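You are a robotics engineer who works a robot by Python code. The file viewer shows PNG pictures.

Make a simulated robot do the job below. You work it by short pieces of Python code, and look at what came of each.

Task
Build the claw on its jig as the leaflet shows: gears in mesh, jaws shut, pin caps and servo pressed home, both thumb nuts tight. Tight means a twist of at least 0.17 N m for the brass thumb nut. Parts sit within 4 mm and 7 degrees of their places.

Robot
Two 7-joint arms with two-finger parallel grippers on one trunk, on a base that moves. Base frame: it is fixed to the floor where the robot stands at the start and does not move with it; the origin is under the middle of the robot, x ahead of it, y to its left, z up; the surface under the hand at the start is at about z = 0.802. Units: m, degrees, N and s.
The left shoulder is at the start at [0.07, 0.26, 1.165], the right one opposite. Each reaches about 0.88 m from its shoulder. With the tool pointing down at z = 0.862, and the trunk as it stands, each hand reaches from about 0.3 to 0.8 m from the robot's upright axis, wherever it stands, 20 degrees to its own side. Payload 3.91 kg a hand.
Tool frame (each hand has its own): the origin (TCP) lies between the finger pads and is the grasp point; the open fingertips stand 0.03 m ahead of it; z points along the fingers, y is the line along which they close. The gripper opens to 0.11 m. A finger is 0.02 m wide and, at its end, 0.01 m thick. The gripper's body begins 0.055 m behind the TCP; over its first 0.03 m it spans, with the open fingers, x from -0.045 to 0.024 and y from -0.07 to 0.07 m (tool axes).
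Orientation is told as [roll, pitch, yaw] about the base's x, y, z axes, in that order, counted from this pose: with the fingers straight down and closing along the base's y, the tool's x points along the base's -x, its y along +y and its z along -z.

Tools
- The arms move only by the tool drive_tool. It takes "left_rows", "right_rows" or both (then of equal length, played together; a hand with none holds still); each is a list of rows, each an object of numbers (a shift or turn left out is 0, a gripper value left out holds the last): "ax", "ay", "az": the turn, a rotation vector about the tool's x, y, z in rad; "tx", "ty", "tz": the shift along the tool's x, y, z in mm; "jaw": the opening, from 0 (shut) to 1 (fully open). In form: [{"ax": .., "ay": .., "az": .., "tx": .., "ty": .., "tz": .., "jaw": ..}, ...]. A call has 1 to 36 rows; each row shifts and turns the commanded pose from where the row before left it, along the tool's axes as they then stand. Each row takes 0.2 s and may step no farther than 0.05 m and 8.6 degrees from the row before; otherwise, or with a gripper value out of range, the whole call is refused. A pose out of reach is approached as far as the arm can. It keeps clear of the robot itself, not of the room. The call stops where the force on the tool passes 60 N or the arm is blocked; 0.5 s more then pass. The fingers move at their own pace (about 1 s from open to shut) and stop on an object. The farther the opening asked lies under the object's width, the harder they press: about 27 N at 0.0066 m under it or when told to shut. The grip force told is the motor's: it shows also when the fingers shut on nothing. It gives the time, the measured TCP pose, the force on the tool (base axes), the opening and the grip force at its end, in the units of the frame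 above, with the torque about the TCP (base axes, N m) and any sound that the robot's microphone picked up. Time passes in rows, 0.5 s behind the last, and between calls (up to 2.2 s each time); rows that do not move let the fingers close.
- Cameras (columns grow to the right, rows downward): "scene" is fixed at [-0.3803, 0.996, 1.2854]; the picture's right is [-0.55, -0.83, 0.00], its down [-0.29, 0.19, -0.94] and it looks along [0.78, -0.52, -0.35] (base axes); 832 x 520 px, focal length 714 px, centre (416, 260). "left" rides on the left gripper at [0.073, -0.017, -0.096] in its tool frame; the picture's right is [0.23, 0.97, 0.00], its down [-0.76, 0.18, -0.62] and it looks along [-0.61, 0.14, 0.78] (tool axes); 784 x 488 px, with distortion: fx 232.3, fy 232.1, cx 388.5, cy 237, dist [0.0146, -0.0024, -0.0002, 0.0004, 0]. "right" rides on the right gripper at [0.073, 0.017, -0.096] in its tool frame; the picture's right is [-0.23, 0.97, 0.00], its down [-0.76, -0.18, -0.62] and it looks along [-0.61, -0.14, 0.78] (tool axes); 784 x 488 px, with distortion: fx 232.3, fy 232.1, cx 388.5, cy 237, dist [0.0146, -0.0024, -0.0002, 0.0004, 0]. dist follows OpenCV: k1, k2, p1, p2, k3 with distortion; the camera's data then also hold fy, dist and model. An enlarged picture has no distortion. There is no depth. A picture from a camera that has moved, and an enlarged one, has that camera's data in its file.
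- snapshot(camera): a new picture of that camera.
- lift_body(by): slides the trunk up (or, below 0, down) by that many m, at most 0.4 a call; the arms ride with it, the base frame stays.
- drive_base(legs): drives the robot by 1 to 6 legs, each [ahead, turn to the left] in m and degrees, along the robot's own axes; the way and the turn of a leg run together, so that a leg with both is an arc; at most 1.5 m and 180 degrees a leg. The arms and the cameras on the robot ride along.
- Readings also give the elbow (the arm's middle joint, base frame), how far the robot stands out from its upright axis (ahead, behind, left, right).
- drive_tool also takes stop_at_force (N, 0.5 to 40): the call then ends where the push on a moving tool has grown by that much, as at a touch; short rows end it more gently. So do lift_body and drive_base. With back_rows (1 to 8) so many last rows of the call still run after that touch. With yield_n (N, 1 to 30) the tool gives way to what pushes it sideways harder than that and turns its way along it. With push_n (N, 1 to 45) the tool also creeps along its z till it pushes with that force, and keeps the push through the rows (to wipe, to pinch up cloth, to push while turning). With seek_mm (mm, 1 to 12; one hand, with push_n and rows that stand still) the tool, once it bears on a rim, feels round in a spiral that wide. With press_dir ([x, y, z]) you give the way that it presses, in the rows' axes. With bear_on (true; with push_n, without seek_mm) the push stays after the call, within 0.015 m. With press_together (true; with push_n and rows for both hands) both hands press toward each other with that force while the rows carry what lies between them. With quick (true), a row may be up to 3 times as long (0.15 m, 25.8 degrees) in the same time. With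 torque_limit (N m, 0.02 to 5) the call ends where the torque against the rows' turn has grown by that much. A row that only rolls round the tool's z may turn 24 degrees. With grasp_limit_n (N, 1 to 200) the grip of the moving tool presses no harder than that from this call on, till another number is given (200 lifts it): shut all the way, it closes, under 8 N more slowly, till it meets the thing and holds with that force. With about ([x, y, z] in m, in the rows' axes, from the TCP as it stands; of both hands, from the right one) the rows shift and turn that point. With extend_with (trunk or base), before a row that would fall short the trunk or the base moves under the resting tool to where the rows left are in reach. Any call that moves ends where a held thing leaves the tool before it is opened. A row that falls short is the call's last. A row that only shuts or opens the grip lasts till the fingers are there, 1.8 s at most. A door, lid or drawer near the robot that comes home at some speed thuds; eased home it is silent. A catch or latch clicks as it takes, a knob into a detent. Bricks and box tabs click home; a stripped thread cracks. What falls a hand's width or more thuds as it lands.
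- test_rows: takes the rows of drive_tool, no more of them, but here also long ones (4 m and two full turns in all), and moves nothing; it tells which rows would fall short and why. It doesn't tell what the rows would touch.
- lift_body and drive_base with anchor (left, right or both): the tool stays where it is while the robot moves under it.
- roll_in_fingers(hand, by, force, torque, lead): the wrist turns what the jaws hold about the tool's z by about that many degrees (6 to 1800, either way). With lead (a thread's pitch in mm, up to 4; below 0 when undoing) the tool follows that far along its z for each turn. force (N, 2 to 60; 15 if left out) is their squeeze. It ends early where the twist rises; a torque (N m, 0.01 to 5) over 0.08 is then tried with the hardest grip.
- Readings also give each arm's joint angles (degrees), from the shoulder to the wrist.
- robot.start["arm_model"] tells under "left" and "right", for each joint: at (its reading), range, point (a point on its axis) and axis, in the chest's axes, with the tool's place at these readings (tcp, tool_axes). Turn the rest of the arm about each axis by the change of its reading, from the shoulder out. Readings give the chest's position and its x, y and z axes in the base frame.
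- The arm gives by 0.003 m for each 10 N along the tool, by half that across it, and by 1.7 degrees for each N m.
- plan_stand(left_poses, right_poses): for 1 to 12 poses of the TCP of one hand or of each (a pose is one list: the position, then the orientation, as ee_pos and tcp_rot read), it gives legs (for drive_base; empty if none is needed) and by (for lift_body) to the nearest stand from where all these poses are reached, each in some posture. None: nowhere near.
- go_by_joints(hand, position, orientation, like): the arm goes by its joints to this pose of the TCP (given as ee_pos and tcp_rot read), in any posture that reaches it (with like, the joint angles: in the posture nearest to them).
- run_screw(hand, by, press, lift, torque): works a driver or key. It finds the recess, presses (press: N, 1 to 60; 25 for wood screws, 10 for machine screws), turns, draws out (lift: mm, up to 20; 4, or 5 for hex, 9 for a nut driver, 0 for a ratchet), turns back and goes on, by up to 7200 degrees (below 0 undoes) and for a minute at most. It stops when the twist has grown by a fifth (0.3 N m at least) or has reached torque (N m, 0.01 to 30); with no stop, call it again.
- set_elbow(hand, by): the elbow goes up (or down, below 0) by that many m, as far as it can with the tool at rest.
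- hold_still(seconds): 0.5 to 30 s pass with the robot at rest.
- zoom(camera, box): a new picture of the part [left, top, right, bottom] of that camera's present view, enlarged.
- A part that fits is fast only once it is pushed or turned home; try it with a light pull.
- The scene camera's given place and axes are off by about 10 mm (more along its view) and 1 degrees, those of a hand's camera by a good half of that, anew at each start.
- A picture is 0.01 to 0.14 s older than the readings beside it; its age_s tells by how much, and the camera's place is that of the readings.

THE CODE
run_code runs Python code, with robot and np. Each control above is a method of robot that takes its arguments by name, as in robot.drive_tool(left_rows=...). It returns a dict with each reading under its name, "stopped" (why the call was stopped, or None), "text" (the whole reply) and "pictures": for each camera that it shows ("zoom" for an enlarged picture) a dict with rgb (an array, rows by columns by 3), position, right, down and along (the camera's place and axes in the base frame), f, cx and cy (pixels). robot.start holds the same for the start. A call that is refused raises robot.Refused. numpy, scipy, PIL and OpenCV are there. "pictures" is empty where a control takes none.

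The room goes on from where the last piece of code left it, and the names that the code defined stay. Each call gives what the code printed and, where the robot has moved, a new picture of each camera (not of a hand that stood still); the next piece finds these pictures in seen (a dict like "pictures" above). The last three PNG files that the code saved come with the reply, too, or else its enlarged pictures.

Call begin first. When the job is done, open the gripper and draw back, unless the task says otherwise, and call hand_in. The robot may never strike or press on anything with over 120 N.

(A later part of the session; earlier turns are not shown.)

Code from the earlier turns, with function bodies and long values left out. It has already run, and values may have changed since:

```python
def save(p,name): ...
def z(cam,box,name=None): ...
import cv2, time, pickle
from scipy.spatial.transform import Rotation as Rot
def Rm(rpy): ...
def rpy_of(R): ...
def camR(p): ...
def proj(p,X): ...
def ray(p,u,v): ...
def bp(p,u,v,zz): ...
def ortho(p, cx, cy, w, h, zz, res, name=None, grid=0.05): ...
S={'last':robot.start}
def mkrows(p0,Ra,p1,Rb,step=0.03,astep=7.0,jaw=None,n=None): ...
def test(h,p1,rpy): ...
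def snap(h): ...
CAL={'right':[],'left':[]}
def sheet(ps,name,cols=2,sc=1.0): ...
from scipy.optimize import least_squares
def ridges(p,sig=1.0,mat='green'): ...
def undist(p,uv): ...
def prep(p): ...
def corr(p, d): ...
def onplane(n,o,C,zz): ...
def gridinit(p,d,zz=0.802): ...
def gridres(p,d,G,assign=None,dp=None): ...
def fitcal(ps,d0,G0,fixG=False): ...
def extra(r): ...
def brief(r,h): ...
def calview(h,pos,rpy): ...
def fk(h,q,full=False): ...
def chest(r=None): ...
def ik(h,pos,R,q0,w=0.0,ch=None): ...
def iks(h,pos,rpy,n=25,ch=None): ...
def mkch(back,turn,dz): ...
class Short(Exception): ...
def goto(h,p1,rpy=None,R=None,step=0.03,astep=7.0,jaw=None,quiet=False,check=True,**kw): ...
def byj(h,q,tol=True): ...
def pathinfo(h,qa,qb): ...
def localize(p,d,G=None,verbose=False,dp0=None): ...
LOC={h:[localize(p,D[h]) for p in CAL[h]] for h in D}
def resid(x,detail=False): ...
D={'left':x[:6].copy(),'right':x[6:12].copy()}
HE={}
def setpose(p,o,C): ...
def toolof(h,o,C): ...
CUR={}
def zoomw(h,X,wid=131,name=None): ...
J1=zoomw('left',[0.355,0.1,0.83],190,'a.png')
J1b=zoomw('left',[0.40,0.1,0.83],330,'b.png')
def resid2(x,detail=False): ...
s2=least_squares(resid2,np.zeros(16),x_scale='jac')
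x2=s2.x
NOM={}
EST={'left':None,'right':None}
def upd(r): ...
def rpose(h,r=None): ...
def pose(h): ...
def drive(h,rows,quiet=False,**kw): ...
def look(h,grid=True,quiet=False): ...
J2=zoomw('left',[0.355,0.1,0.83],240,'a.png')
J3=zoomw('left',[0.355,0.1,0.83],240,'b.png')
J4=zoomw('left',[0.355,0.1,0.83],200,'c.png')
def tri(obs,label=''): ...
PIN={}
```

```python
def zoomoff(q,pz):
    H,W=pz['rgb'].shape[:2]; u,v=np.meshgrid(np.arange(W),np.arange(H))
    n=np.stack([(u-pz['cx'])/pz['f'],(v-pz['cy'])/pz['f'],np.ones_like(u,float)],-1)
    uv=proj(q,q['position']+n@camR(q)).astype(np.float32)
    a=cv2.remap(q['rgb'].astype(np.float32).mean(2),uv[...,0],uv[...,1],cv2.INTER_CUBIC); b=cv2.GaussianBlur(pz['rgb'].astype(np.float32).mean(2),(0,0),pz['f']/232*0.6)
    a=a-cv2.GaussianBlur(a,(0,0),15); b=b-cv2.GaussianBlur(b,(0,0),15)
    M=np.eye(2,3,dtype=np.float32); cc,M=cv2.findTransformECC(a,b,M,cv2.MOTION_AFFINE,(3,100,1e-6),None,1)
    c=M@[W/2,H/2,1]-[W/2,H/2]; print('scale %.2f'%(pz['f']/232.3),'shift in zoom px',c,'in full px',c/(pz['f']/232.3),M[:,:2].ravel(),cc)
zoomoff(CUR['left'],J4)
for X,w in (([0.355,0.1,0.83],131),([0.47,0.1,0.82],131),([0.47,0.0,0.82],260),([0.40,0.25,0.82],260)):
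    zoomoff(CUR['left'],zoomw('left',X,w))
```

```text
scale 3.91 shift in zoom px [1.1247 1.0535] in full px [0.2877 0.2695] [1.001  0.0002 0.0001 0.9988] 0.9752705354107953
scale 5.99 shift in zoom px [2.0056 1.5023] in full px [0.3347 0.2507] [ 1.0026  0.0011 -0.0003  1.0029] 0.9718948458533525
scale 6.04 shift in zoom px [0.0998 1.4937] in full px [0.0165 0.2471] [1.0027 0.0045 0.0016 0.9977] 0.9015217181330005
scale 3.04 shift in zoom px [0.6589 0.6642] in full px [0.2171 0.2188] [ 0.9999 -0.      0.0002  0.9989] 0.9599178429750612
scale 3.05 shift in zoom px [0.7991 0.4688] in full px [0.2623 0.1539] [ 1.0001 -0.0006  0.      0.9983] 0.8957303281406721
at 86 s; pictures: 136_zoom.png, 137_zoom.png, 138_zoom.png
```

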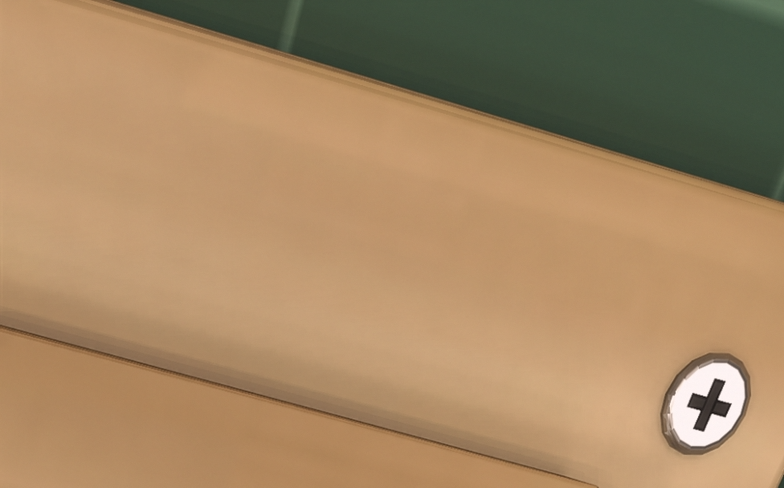

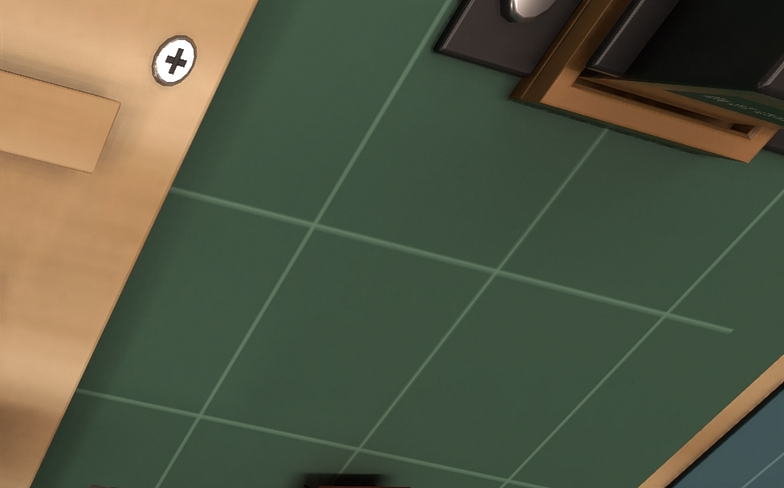

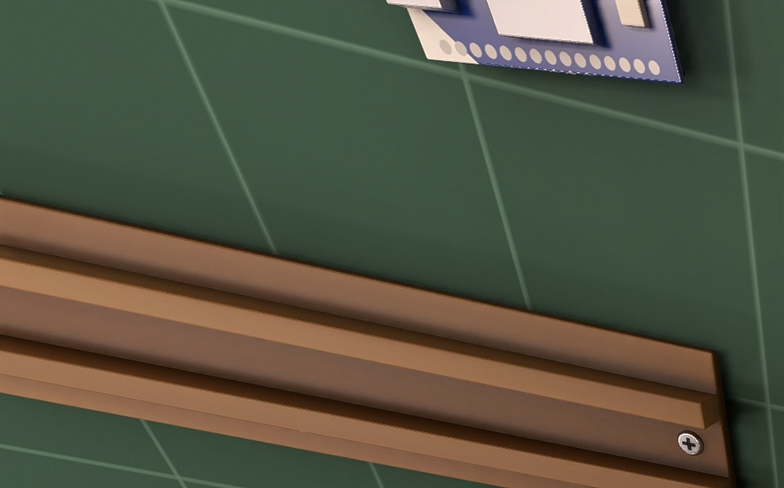

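```python
def zfix(p):
    k=0.36*(p['f']/232.3-1); p['cx']+=k; p['cy']+=k; return p
def zoomw(h,X,wid=131,name=None):
    q=CUR[h]; u,v=proj(q,X); hw=wid/2; hh=hw*488/784
    u=np.clip(u,hw,784-hw); v=np.clip(v,hh,488-hh)
    p=z(h,[round(u-hw),round(v-hh),round(u+hw),round(v+hh)]); p=zfix(setpose(p,q['position'],camR(q))); p['tool']=q['tool']; p['h']=h
    if name: save(p,name)
    return p
for p in(J1,J1b,J2,J3,J4): zfix(p)
PIN['gR']=tri([(J1,290,126),(J2,339,114),(J3,469.5,180.5),(J4,485,316)],'gR')
PIN['gL']=tri([(J1,460,169),(J2,473,202),(J3,437.5,282),(J4,341,292)],'gL')
PIN['lR']=tri([(J1,289,323),(J2,286.5,282),(J3,340.5,178.5),(J4,488,188.5)],'lR')
PIN['lL']=tri([(J1,385,344),(J2,360,324),(J3,328.5,241),(J4,394,171)],'lL')
PIN['sR']=tri([(J1,102,3),(J3,553,70),(J4,627,391)],'sR')
PIN['sL']=tri([(J1,670,152),(J2,645.5,260),(J3,437,394.5),(J4,169,317)],'sL')
JTH=np.radians(14.27); JO=np.r_[((PIN['gR']+PIN['gL'])/2)[:2],0]
JR=Rot.from_euler('z',JTH).as_matrix()
def toJ(X): return (np.asarray(X)-JO)@JR*1000 - [0,0,802.5]
def frJ(u,v,w): return JO+JR@np.array([u,v,w+802.5])/1000
for k in PIN: print(k,np.round(toJ(PIN[k]),2))
for o in ([(J1,737,87),(J2,738,186),(J3,482,396),(J4,112,318)],[(J1,553,331),(J2,503,342),(J3,345,325),(J4,224,160)]): print(toJ(tri(o)))
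goto('left',[0.50,0.16,0.90],[0,0,194])
goto('left',[0.56,0.17,0.88],[0,-20,194]); look('left'); A1=zoomw('left',[0.565,0.175,0.805],170,'a.png')
```

```text
gR [0.3473 0.0756 0.8303] err px [0.6 1.4 0.8 0.8]
gL [0.3399 0.1051 0.8305] err px [0.6 0.8 0.6 0.9]
lR [0.3749 0.0889 0.8304] err px [0.7 0.9 1.1 0.9]
lL [0.3705 0.1064 0.8305] err px [0.6 0.8 1.  0.9]
sR [0.3477 0.042  0.838 ] err px [0.3 2.1 1.9]
sL [0.324  0.1351 0.8379] err px [0.9 1.2 0.6 1.9]
gR [ -0.03 -15.23  27.77]
gL [ 0.03 15.23 28.  ]
lR [30.   -9.08 27.89]
lL [29.98  8.92 27.96]
sR [ -7.95 -47.86  35.49]
sL [-7.96 48.23 35.38]
 [0.3006 0.1471 0.8173] err px [1.3 2.1 1.4 1. ]
[-27.7205  65.6519  14.8198]
 [0.3529 0.1361 0.8216] err px [1.3 0.4 0.6 2.5]
[20.3008 42.0895 19.1244]
left t=87.9 pos [0.5002 0.1616 0.8982] rot [   0.5   -0.1 -166.1] F [-0.3  0.5 -0.8] T [ 0.02 -0.02  0.  ] w 0.1102 g 0.2 J [111, 18, -126, 108, -56, 10, 11] ["left joints allow a turn about the tool's z of: [190.0, -160.0]"]
left t=89.1 pos [0.5591 0.1674 0.8806] rot [   0.   -19.9 -166.1] F [ 0.3 -0.2 -0.5] T [-0.02  0.02  0.04] w 0.1102 g 0.0 J [103, 10, -130, 72, -64, 43, -16] ["left joints allow a turn about the tool's z of: [170.0, -190.0]"]
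grid n 3536 rms 0.11 sd 0.01 tool [0.5589 0.1681 0.88  ] [  -0.02  -20.11 -166.06] minus reading mm [-0.25  0.71 -0.62]
at 89 s; pictures: scene, left, a.png
```

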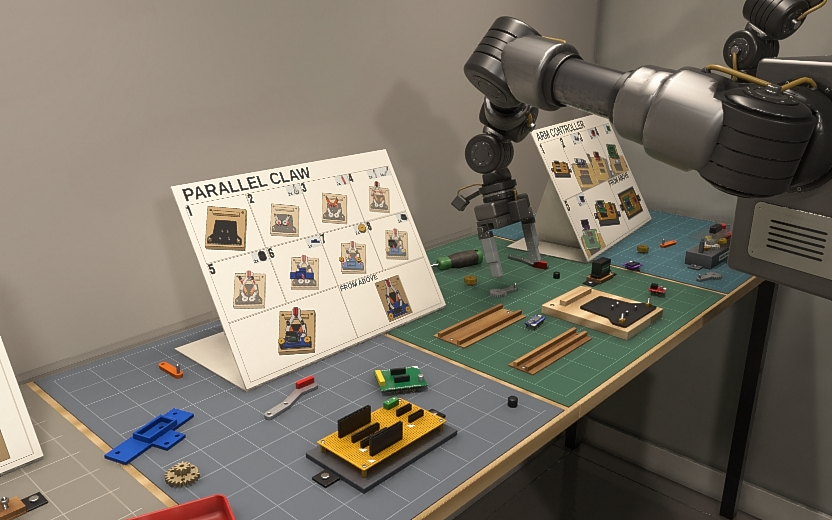

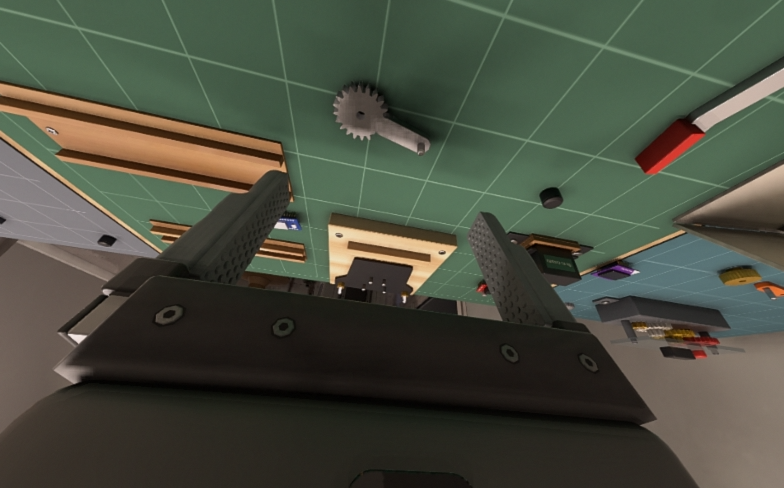

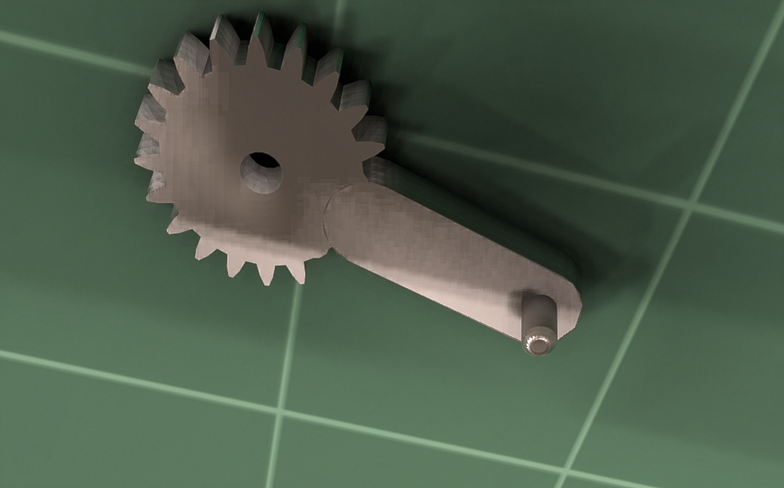

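```python
goto('left',[0.515,0.165,0.885],[0,10,194]); look('left'); A2=zoomw('left',[0.565,0.175,0.805],220,'a.png')
ortho(A2,0.565,0.175,0.08,0.05,0.8075,0.0001,'b.png',0.01)
```

```text
left t=90.5 pos [0.5151 0.1657 0.8875] rot [  -0.1   10.4 -165.9] F [-0.8  0.2  1. ] T [ 0.01 -0.01  0.05] w 0.1102 g 0.1 J [108, 18, -122, 111, -62, -3, 14] ["left joints allow a turn about the tool's z of: [190.0, -160.0]"]
grid n 3510 rms 0.10 sd 0.01 tool [0.5154 0.165  0.8866] [   0.02   10.38 -165.88] minus reading mm [ 0.33 -0.7  -0.93]
at 91 s; pictures: scene, left, a.png, b.png
```

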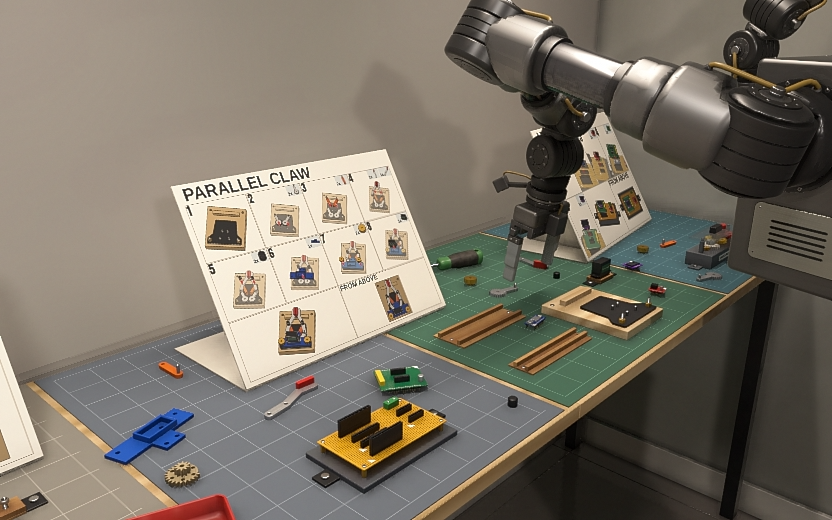

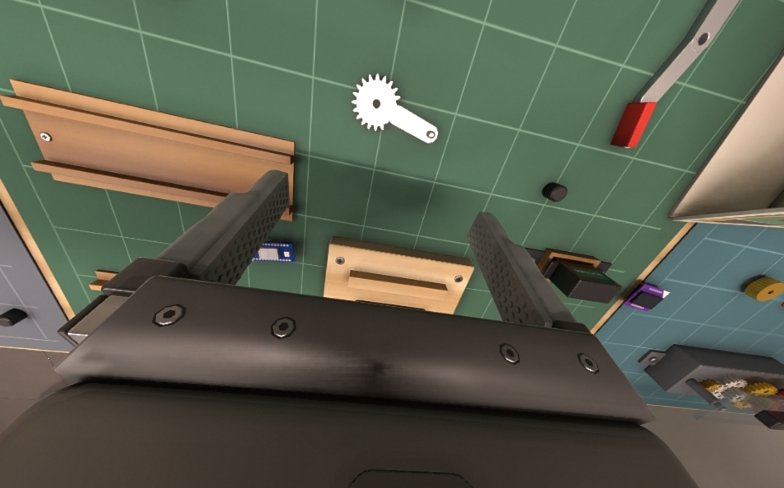

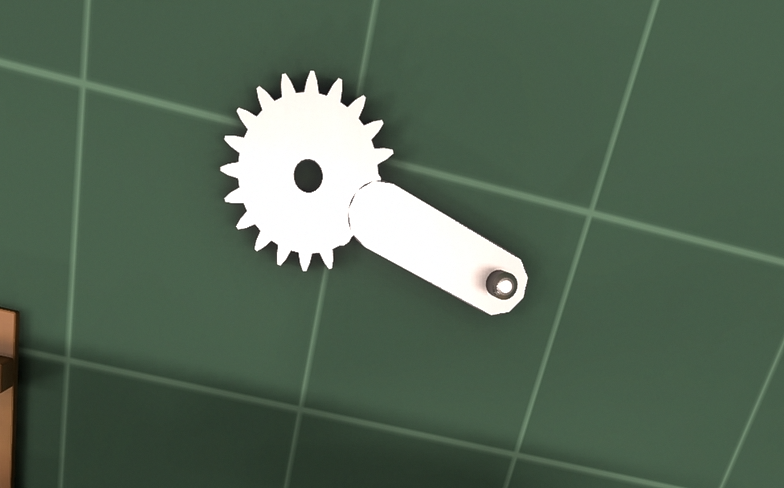

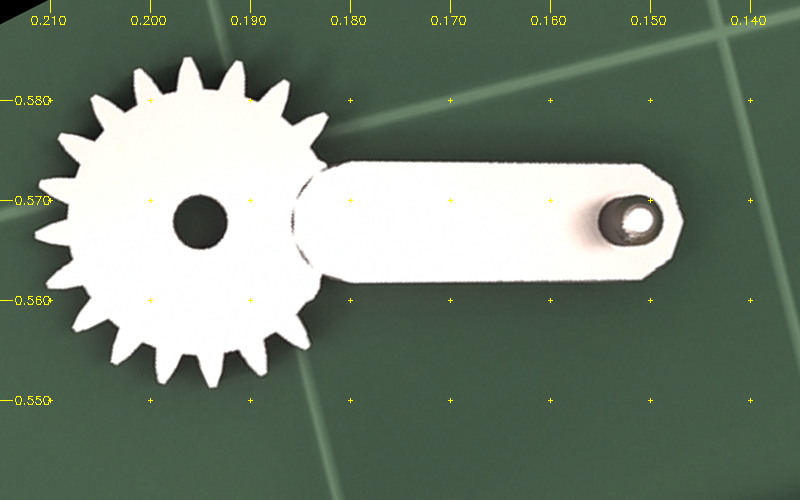

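```python
a=tri([(A1,262,173),(A2,308,175.5)]); b=tri([(A1,539,345),(A2,505,286)]); print(toJ(a),toJ(b),np.linalg.norm((a-b)[:2]))
GA=(a,b)
goto('left',[0.575,0.085,0.90],[0,0,170]); look('left'); F1=zoomw('left',[0.665,0.03,0.81],330,'a.png'); C1=zoomw('left',[0.568,0.04,0.81],131,'b.png')
ortho(F1,0.665,0.03,0.07,0.12,0.8075,0.00015,'c.png',0.01)
```

```text
[0.5678 0.1949 0.8085] err px [0.2 0.1]
 [0.5678 0.153  0.8163] err px [0.2 0.1]
[243.0789  46.1125   6.0108] [232.7391   5.5113  13.7865] 0.04189706803219905
left t=92.0 pos [0.5747 0.0853 0.9011] rot [ -0.3  -0.4 170. ] F [-0.1 -0.3 -0.1] T [-0.02  0.01  0.  ] w 0.1102 g 0.1 J [107, 4, -123, 81, -61, 22, -22] ["left joints allow a turn about the tool's z of: [160.0, -200.0]"]
grid n 3506 rms 0.09 sd 0.01 tool [0.5755 0.0848 0.9008] [ -0.33  -0.25 170.05] minus reading mm [ 0.77 -0.5  -0.32]
at 92 s; pictures: scene, left, a.png, b.png, c.png
```

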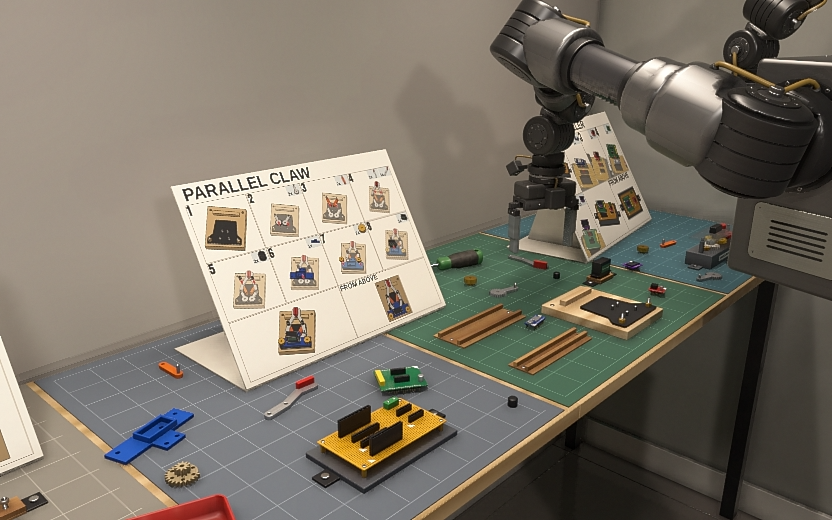

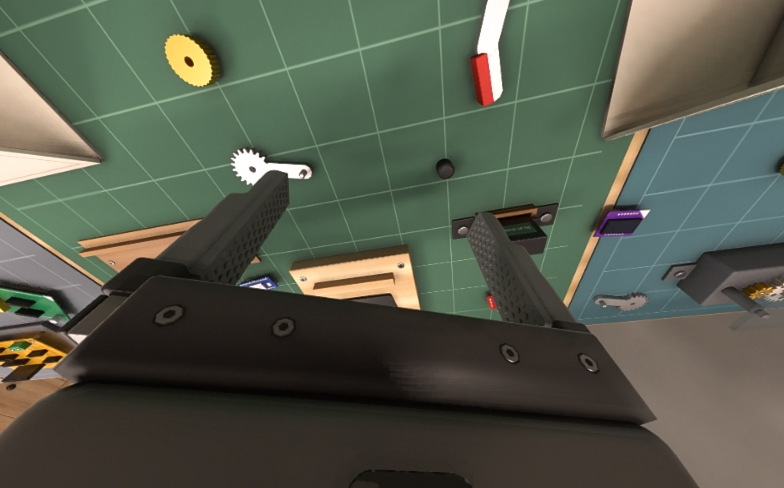

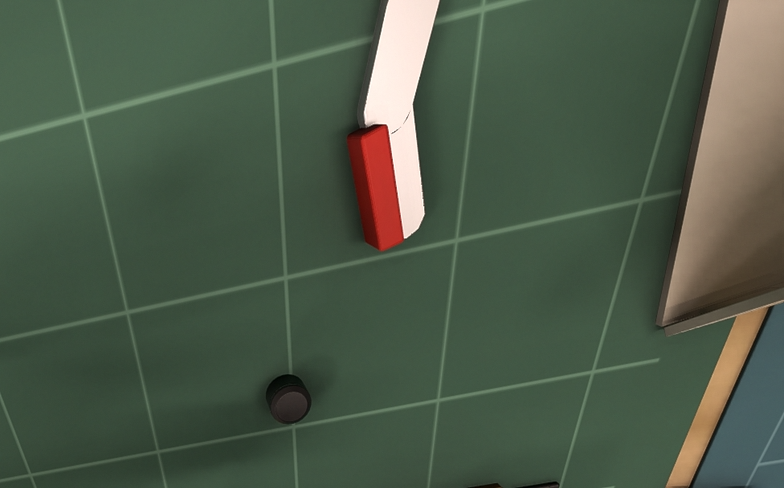

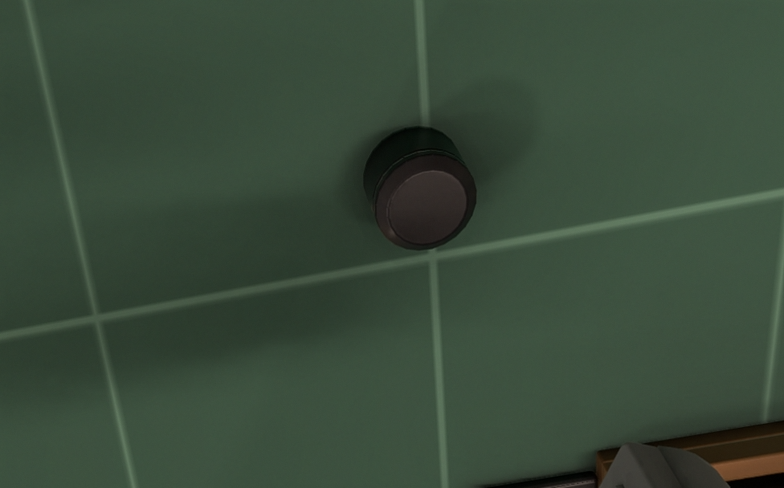

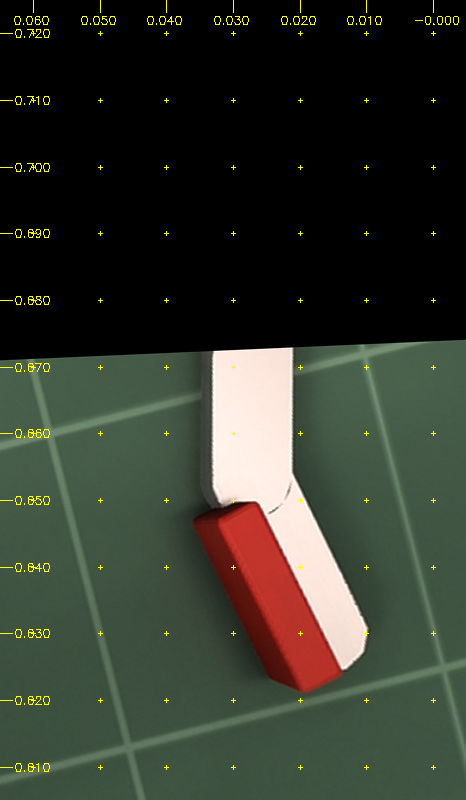

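```python
goto('left',[0.64,0.07,0.89],[0,22,170]); look('left'); F2=zoomw('left',[0.675,0.027,0.81],330,'a.png')
ortho(F2,0.672,0.03,0.07,0.12,0.8085,0.000125,'c.png',0.01)
```

```text
left t=93.2 pos [0.6412 0.0707 0.8882] rot [  0.4  21.9 170.1] F [-0.4  0.1 -0.1] T [0.   0.02 0.02] w 0.1102 g 0.1 J [105, 5, -125, 84, -50, -2, -20] ["left joints allow a turn about the tool's z of: [160.0, -210.0]"]
grid n 3005 rms 0.09 sd 0.01 tool [0.6408 0.071  0.8875] [  0.24  21.82 170.1 ] minus reading mm [-0.35  0.26 -0.65]
at 93 s; pictures: scene, left, a.png, c.png
```

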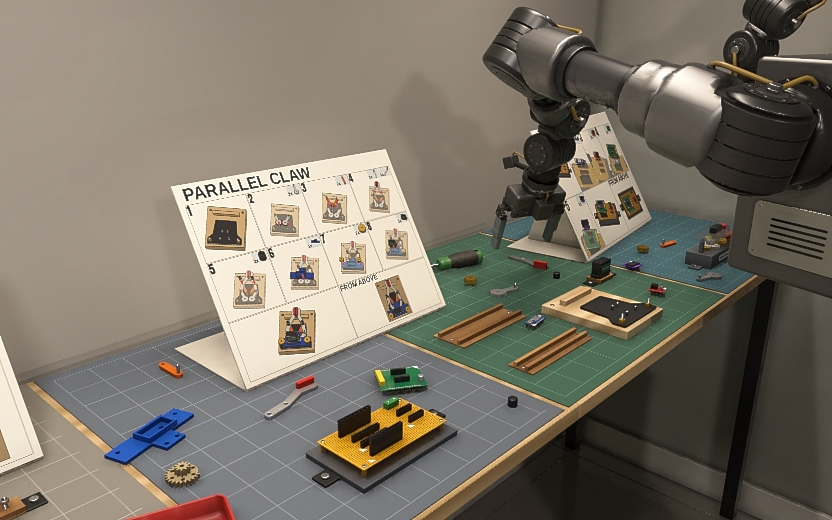

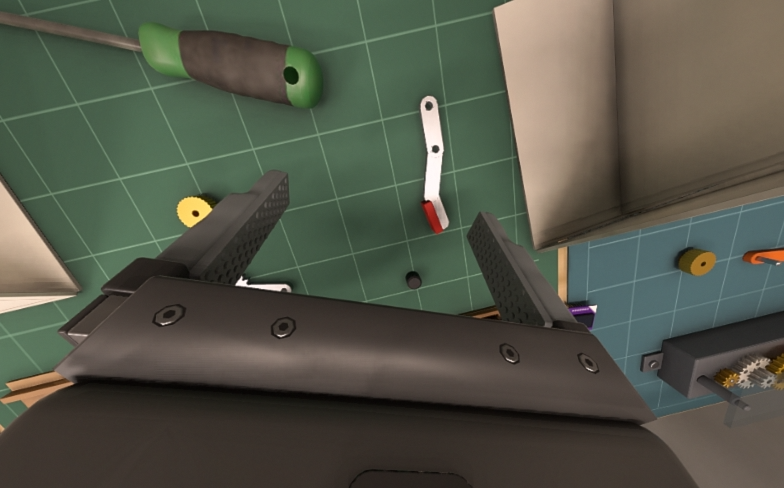

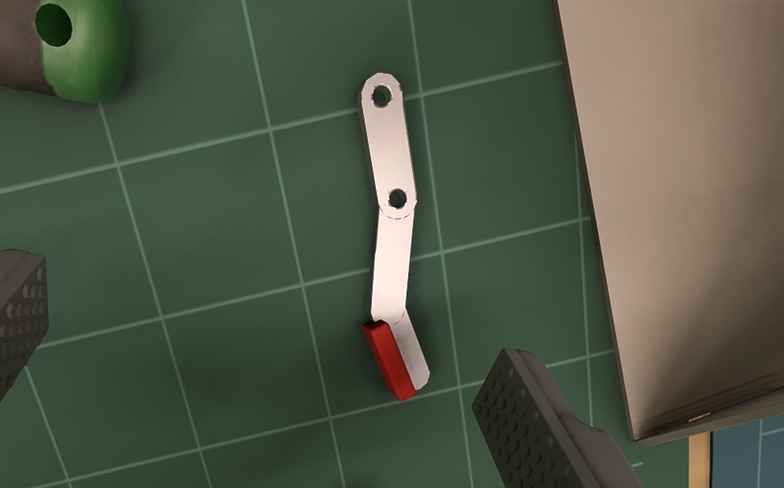

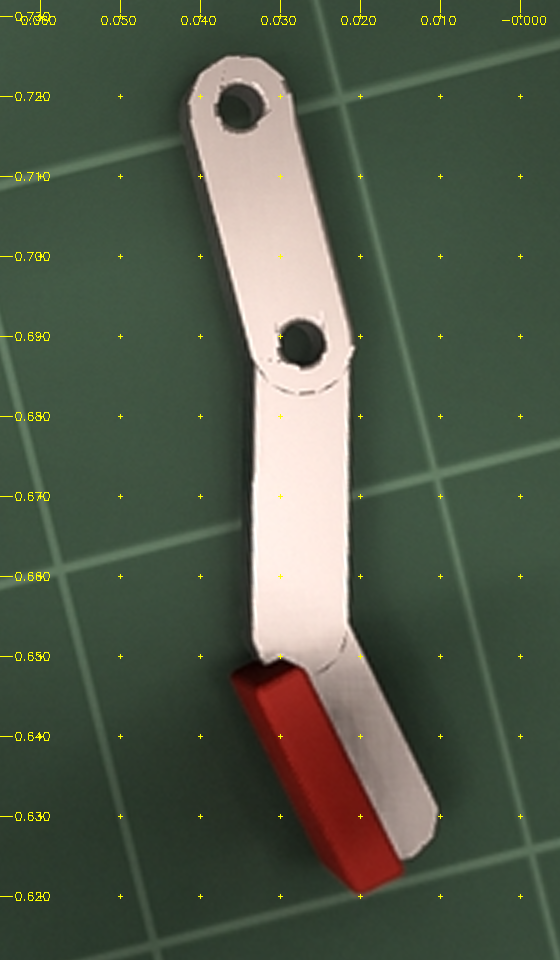

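```python
goto('left',[0.60,0.11,0.87],[0,0,194],jaw=0.0); look('left')
goto('left',[0.60,0.11,0.838],[0,0,194]); look('left')
T1=zoomw('left',CUR['left']['tool'][0]+[0,0,-0.025],131,'a.png')
r=goto('left',[0.60,0.11,0.828],[0,0,194],step=0.0005,stop_at_force=2.0,check=False); look('left')
r=upd(robot.hold_still(seconds=1)); print(r['left_mean force']); look('left')
T2=zoomw('left',CUR['left']['tool'][0]+[0,0,-0.025],131,'b.png')
```

```text
left t=94.7 pos [0.5988 0.108  0.8723] rot [   0.2    0.3 -166. ] F [0.  0.4 0.5] T [ 0.   -0.01  0.01] w 0.0 g 20.3 J [101, 6, -121, 75, -63, 18, -6] ["left joints allow a turn about the tool's z of: [180.0, -190.0]"]
grid n 3652 rms 0.10 sd 0.01 tool [0.5985 0.109  0.8717] [   0.23    0.37 -165.98] minus reading mm [-0.27  0.96 -0.59]
left t=95.6 pos [0.5999 0.11   0.8389] rot [  -0.2   -0.3 -166. ] F [0.4 0.5 0.1] T [-0.03 -0.02  0.04] w 0.0 g 20.1 J [98, 5, -123, 72, -62, 17, -7] ["left joints allow a turn about the tool's z of: [180.0, -190.0]"]
grid n 3561 rms 0.10 sd 0.01 tool [0.5997 0.1101 0.8375] [  -0.17   -0.19 -165.97] minus reading mm [-0.23  0.12 -1.38]
left t=99.0 pos [0.5995 0.1109 0.8329] rot [  -0.2   -0.3 -166. ] F [-0.4 -0.3  1. ] T [-0.01 -0.03  0.02] w 0.0 g 20.3 J [97, 5, -123, 71, -61, 17, -8] ["left joints allow a turn about the tool's z of: [180.0, -190.0]", "stopped in row 14 (left hand): the force on the tool changed by as much as was asked; the commanded pose now lies on the row's line, as far along as the tool got"]
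grid n 3518 rms 0.10 sd 0.01 tool [0.6003 0.1109 0.8314] [  -0.18   -0.15 -165.95] minus reading mm [ 0.78  0.   -1.46]
[-0.29, 0.2, 0.56]
grid n 3500 rms 0.10 sd 0.01 tool [0.6003 0.1109 0.8314] [  -0.18   -0.16 -165.96] minus reading mm [ 0.79  0.   -1.46]
at 100 s; pictures: scene, left, a.png, b.png
```

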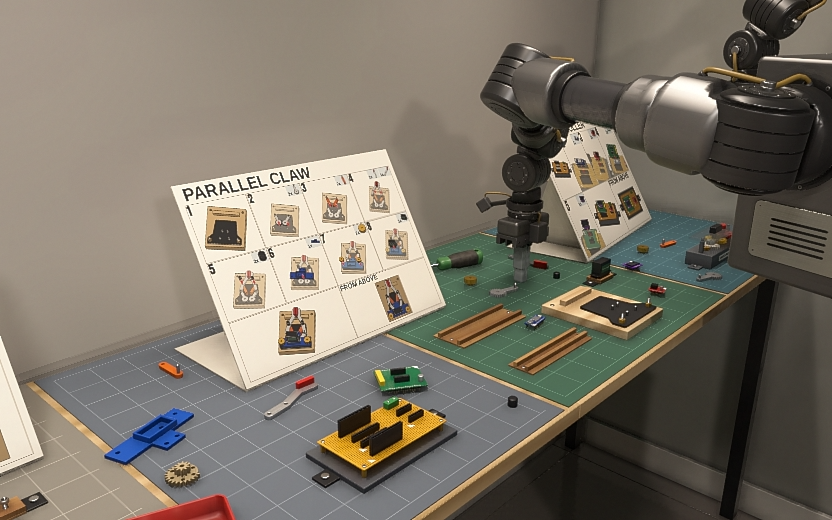

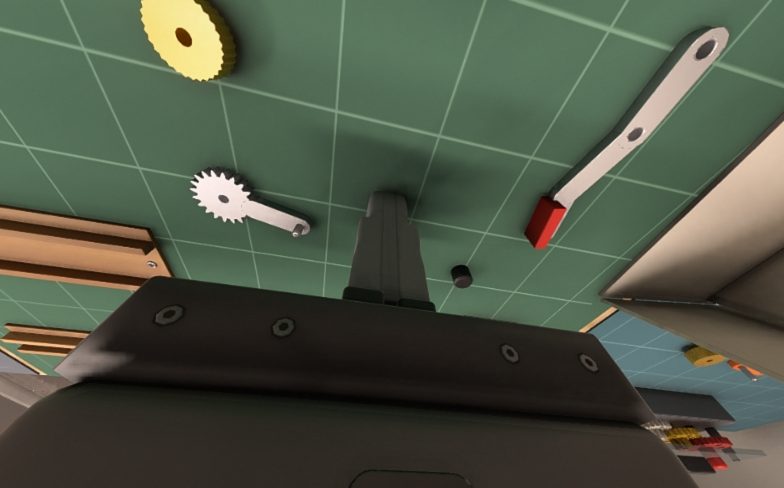

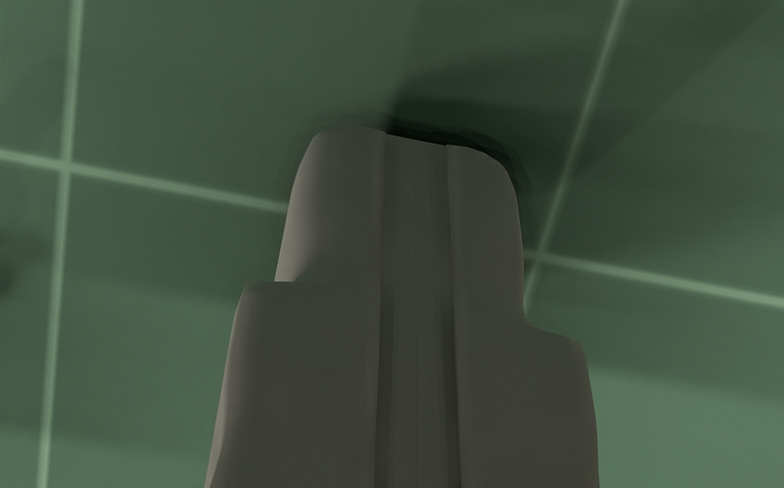

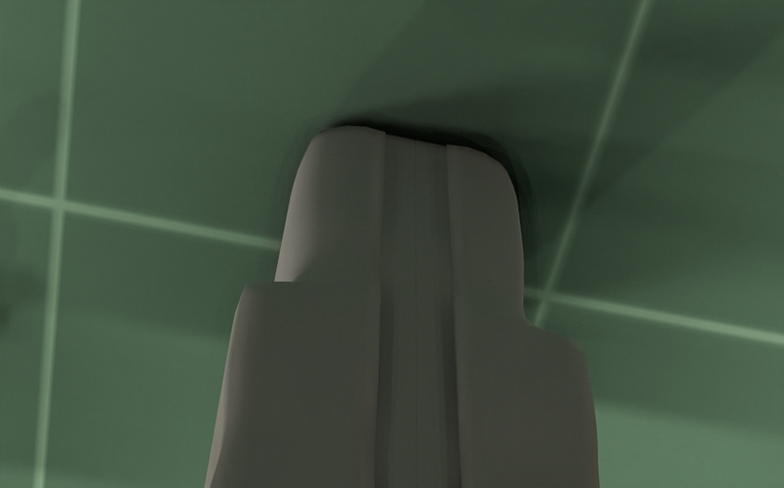

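```python
for h in D: HE[h]=(HE[h][0]+[0,0,0.0011],HE[h][1])
for h in D:
    NOM[h]=(np.array([0.073,-0.017 if h=='left' else 0.017,-0.096]),Rot.concatenate([Rot.from_matrix(camR(p)@p['tool'][1]) for p in CAL[h]]).mean().as_matrix())
def look(h,grid=True,quiet=False):
    p=snap(h); l=localize(p,D[h]) if grid else None
    ok=not(l is None or l['rms']>0.3)
    if not ok:
        tp,tR=rpose(h); R2=camR(p).T@NOM[h][1]; p2=p['position']-R2@NOM[h][0]
        tR=Rot.from_matrix([tR,R2]).mean().as_matrix(); tp=(tp+p2)/2
        o=tp+tR@HE[h][0]; C=HE[h][1]@tR.T
        if grid: print('no grid fix',l and l['rms'])
    else:
        o,C=l['o'],l['C']
        if not quiet: print('grid n',l['n'],'rms %.2f'%l['rms'],'sd',np.round(l['sd'][:3].max()*1e3,2),end=' ')
    q=setpose(p,o,C); q['raw']=p; q['tool']=toolof(h,o,C); q['h']=h; CUR[h]=q; EST[h]=q['tool']
    if not quiet: print('tool',q['tool'][0],np.round(rpy_of(q['tool'][1]),2),'minus reading mm',np.round((q['tool'][0]-rpose(h)[0])*1e3,2))
    return q
def intool(p):
    h=p['h']; return setpose(p,HE[h][0],HE[h][1])
def bpax(p,u,v,ax,val):
    d=ray(p,u,v); o=np.asarray(p['position']); return o+d*(val-o[ax])/d[ax]
t=intool(T2)
for uv in [(385,131),(447,145),(416,139),(402,480),(418,480),(315,135),(510,168),(278,281),(246,283),(525,322),(583,345)]: print(uv,np.round(bpax(t,*uv,0,0.01)*1e3,2))
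look('left')
goto('left',[0.60,0.11,0.875],[0,0,194],jaw=0.3); look('left')
goto('left',[0.568,0.155,0.865],[0,0,270]); look('left'); zoomw('left',[0.568,0.17,0.81],260,'a.png')
z('scene',[440,215,580,302],'b.png');
```

```text
(385, 131) [10.   -2.99 29.86]
(447, 145) [10.    3.07 29.55]
(416, 139) [10.    0.03 29.5 ]
(402, 480) [ 10.    -1.05 -19.99]
(418, 480) [ 10.     0.06 -19.71]
(315, 135) [10.   -9.56 26.27]
(510, 168) [10.    9.19 27.44]
(278, 281) [ 10.  -11.1   1.1]
(246, 283) [ 10.   -13.53   0.01]
(525, 322) [10.    8.97  1.75]
(583, 345) [10.   13.66 -0.  ]
grid n 3500 rms 0.10 sd 0.01 tool [0.6003 0.1109 0.8325] [  -0.18   -0.16 -165.96] minus reading mm [ 0.79  0.   -0.36]
left t=100.9 pos [0.599  0.1113 0.874 ] rot [   0.1    0.1 -166. ] F [-0.1 -0.3  1.2] T [-0.02  0.01 -0.02] w 0.0328 g 0.1 J [101, 7, -120, 75, -64, 18, -7] ["left joints allow a turn about the tool's z of: [180.0, -190.0]"]
grid n 3629 rms 0.10 sd 0.01 tool [0.5995 0.1105 0.8755] [   0.18    0.13 -165.98] minus reading mm [ 0.52 -0.78  1.52]
left t=103.8 pos [0.5681 0.1562 0.864 ] rot [ -0.2  -0.1 -90. ] F [ 0.4 -0.2  0.5] T [0.   0.   0.01] w 0.0328 g 0.0 J [97, 17, -112, 85, -70, 9, 69] ["left joints allow a turn about the tool's z of: [250.0, -100.0]"]
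grid n 3839 rms 0.12 sd 0.01 tool [0.5692 0.1551 0.8652] [ -0.13  -0.24 -89.95] minus reading mm [ 1.06 -1.13  1.18]
at 104 s; pictures: scene, left, a.png, b.png
```

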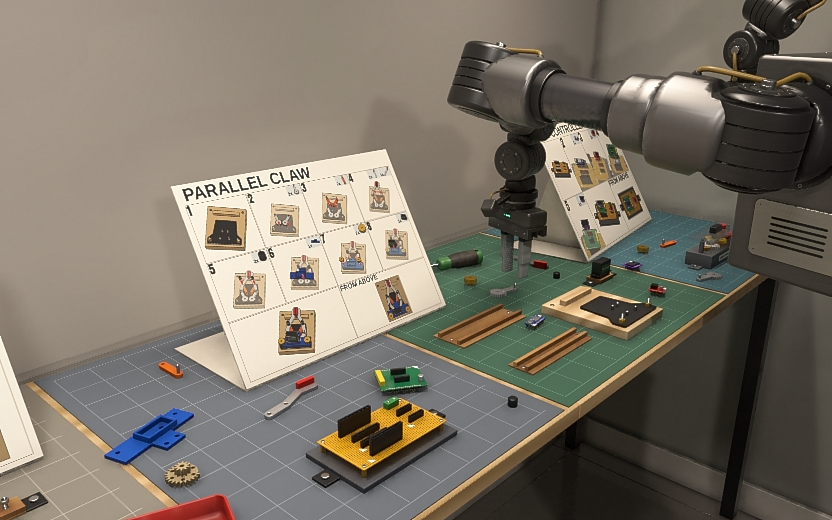

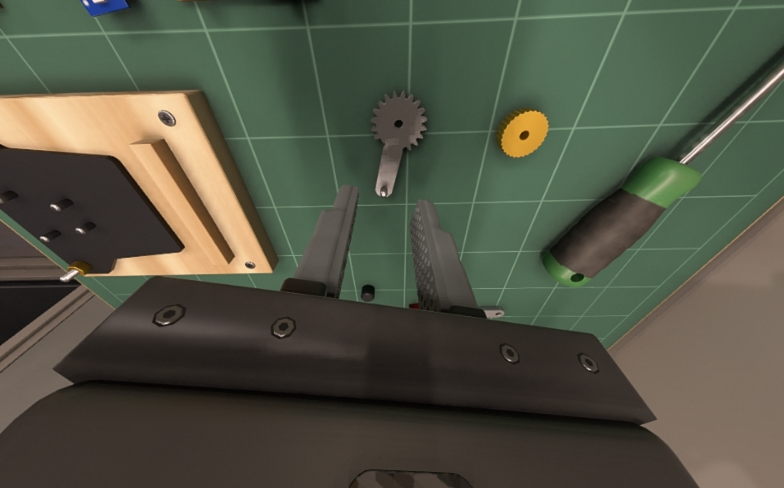

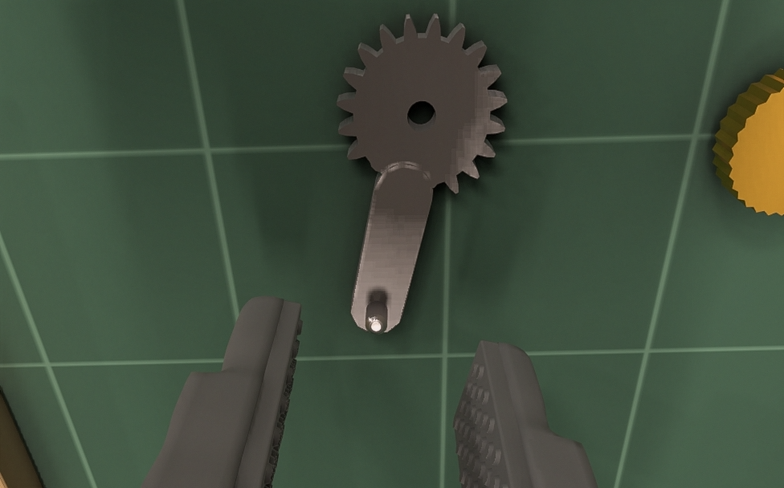

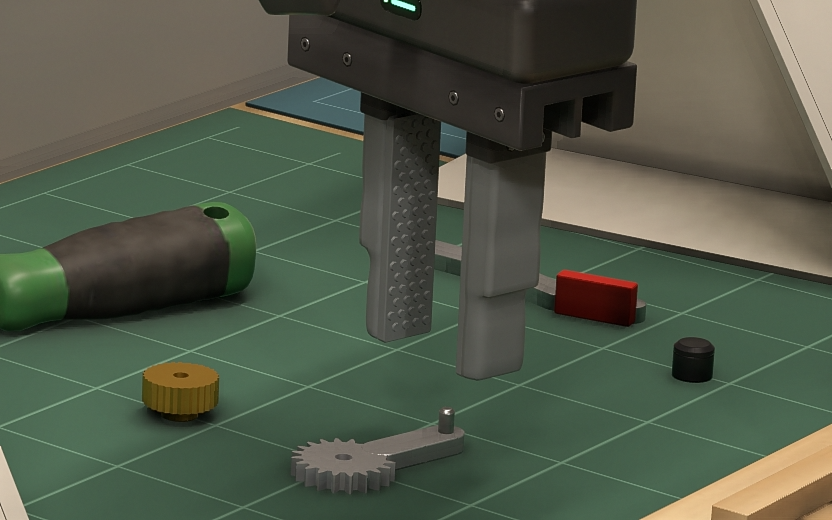

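```python
def servo(h,p,rpy=None,R=None,tol=0.00025,atol=0.25,n=4,step=0.01,**kw):
    Rb=R if R is not None else Rm(rpy)
    for i in range(n):
        if EST[h] is None: look(h,quiet=True)
        tp,tR=EST[h]; e=np.asarray(p)-tp; a=np.degrees(np.linalg.norm(Rot.from_matrix(tR.T@Rb).as_rotvec()))
        if np.linalg.norm(e)<tol and a<atol: break
        goto(h,p,R=Rb,step=step,astep=4,quiet=True,**kw)
    if EST[h] is None: look(h,quiet=True)
    tp,tR=EST[h]; print('servo',i,'err mm',np.round((tp-p)*1e3,2),'deg',np.round(np.degrees(Rot.from_matrix(tR@Rb.T).as_rotvec()),2),'F',S['last'][h+'_wrist_force'],'w',S['last'][h+'_width'])
servo('left',[0.5678,0.1554,0.850],[0,0,270],jaw=0.2)
servo('left',[0.5678,0.1554,0.8336],[0,0,270],step=0.004)
zoomw('left',[0.568,0.175,0.81],220,'a.png');
```

```text
servo 3 err mm [ 0.43  0.61 -0.05] deg [-0.27  0.15  0.  ] F [0.7, 1.0, 0.0] w 0.0221
servo 3 err mm [-0.39 -0.47  0.57] deg [ 0.18 -0.09 -0.  ] F [0.0, 0.0, -0.2] w 0.0221
at 109 s; pictures: scene, left, a.png
```

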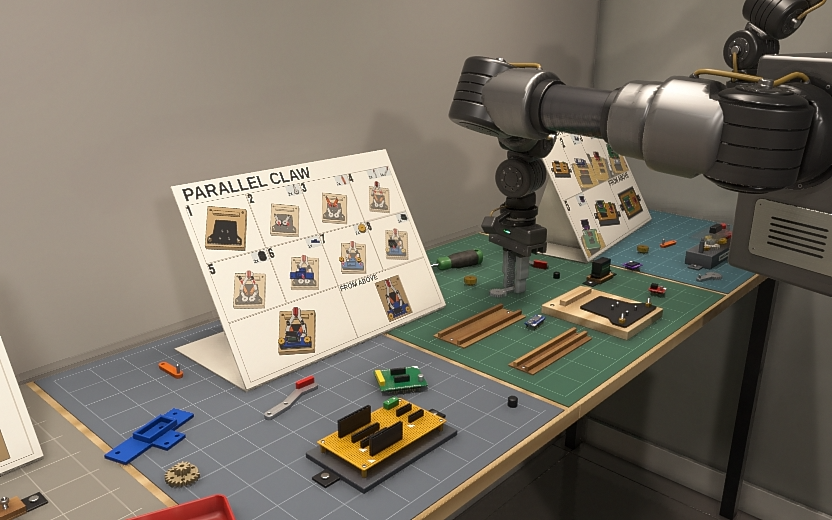

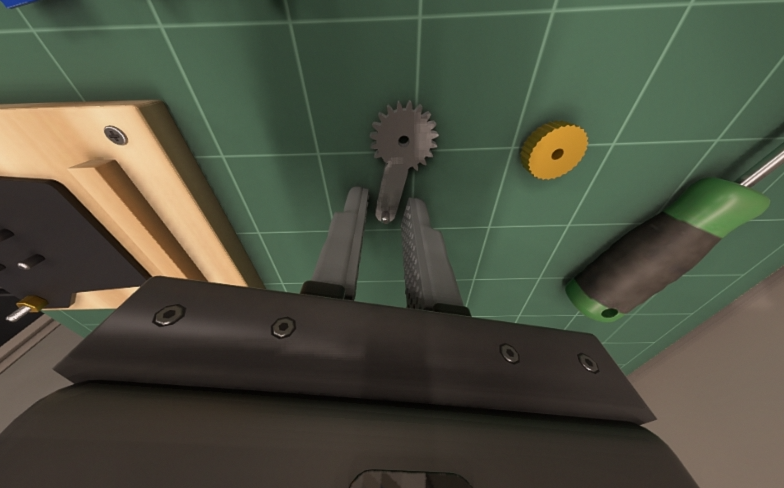

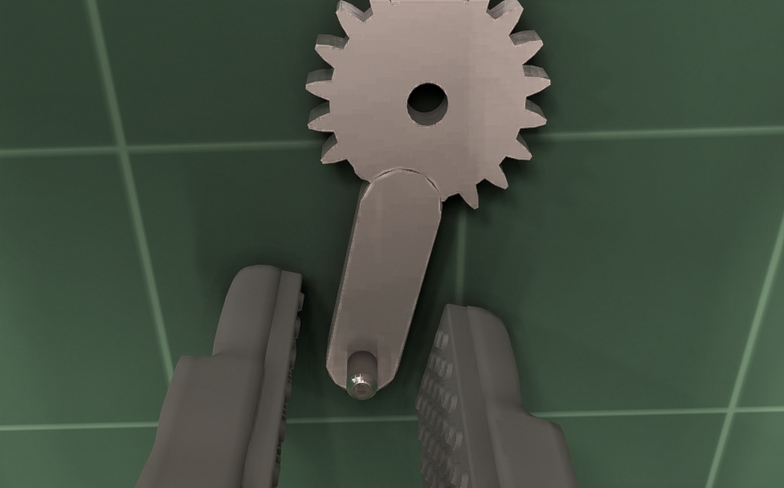

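```python
r=drive('left',[dict(jaw=0.0)]+[{}]*2); look('left'); G1=zoomw('left',[0.568,0.18,0.81],200,'a.png')
goto('left',EST['left'][0]+[0,0,0.03],step=0.005); look('left'); G2=zoomw('left',[0.568,0.18,0.84],200,'b.png')
```

```text
left t=109.8 pos [0.5669 0.155  0.8336] rot [  0.    0.2 -90. ] F [ 0.1  0.1 -0.2] T [ 0.04 -0.04  0.05] w 0.0105 g 27.0 J [94, 16, -113, 84, -69, 6, 68] ["left joints allow a turn about the tool's z of: [250.0, -110.0]"]
grid n 3426 rms 0.13 sd 0.01 tool [0.5679 0.155  0.834 ] [  0.09   0.22 -90.  ] minus reading mm [0.99 0.04 0.37]
left t=111.6 pos [0.5666 0.1563 0.8636] rot [  0.    0.2 -90. ] F [-0.1  0.  -0.6] T [0.01 0.02 0.  ] w 0.0105 g 27.3 J [98, 16, -113, 86, -70, 9, 70] ["left joints allow a turn about the tool's z of: [250.0, -100.0]"]
grid n 3693 rms 0.11 sd 0.01 tool [0.567  0.1563 0.8642] [  0.14   0.2  -90.02] minus reading mm [ 0.39 -0.    0.6 ]
at 112 s; pictures: scene, left, a.png, b.png
```

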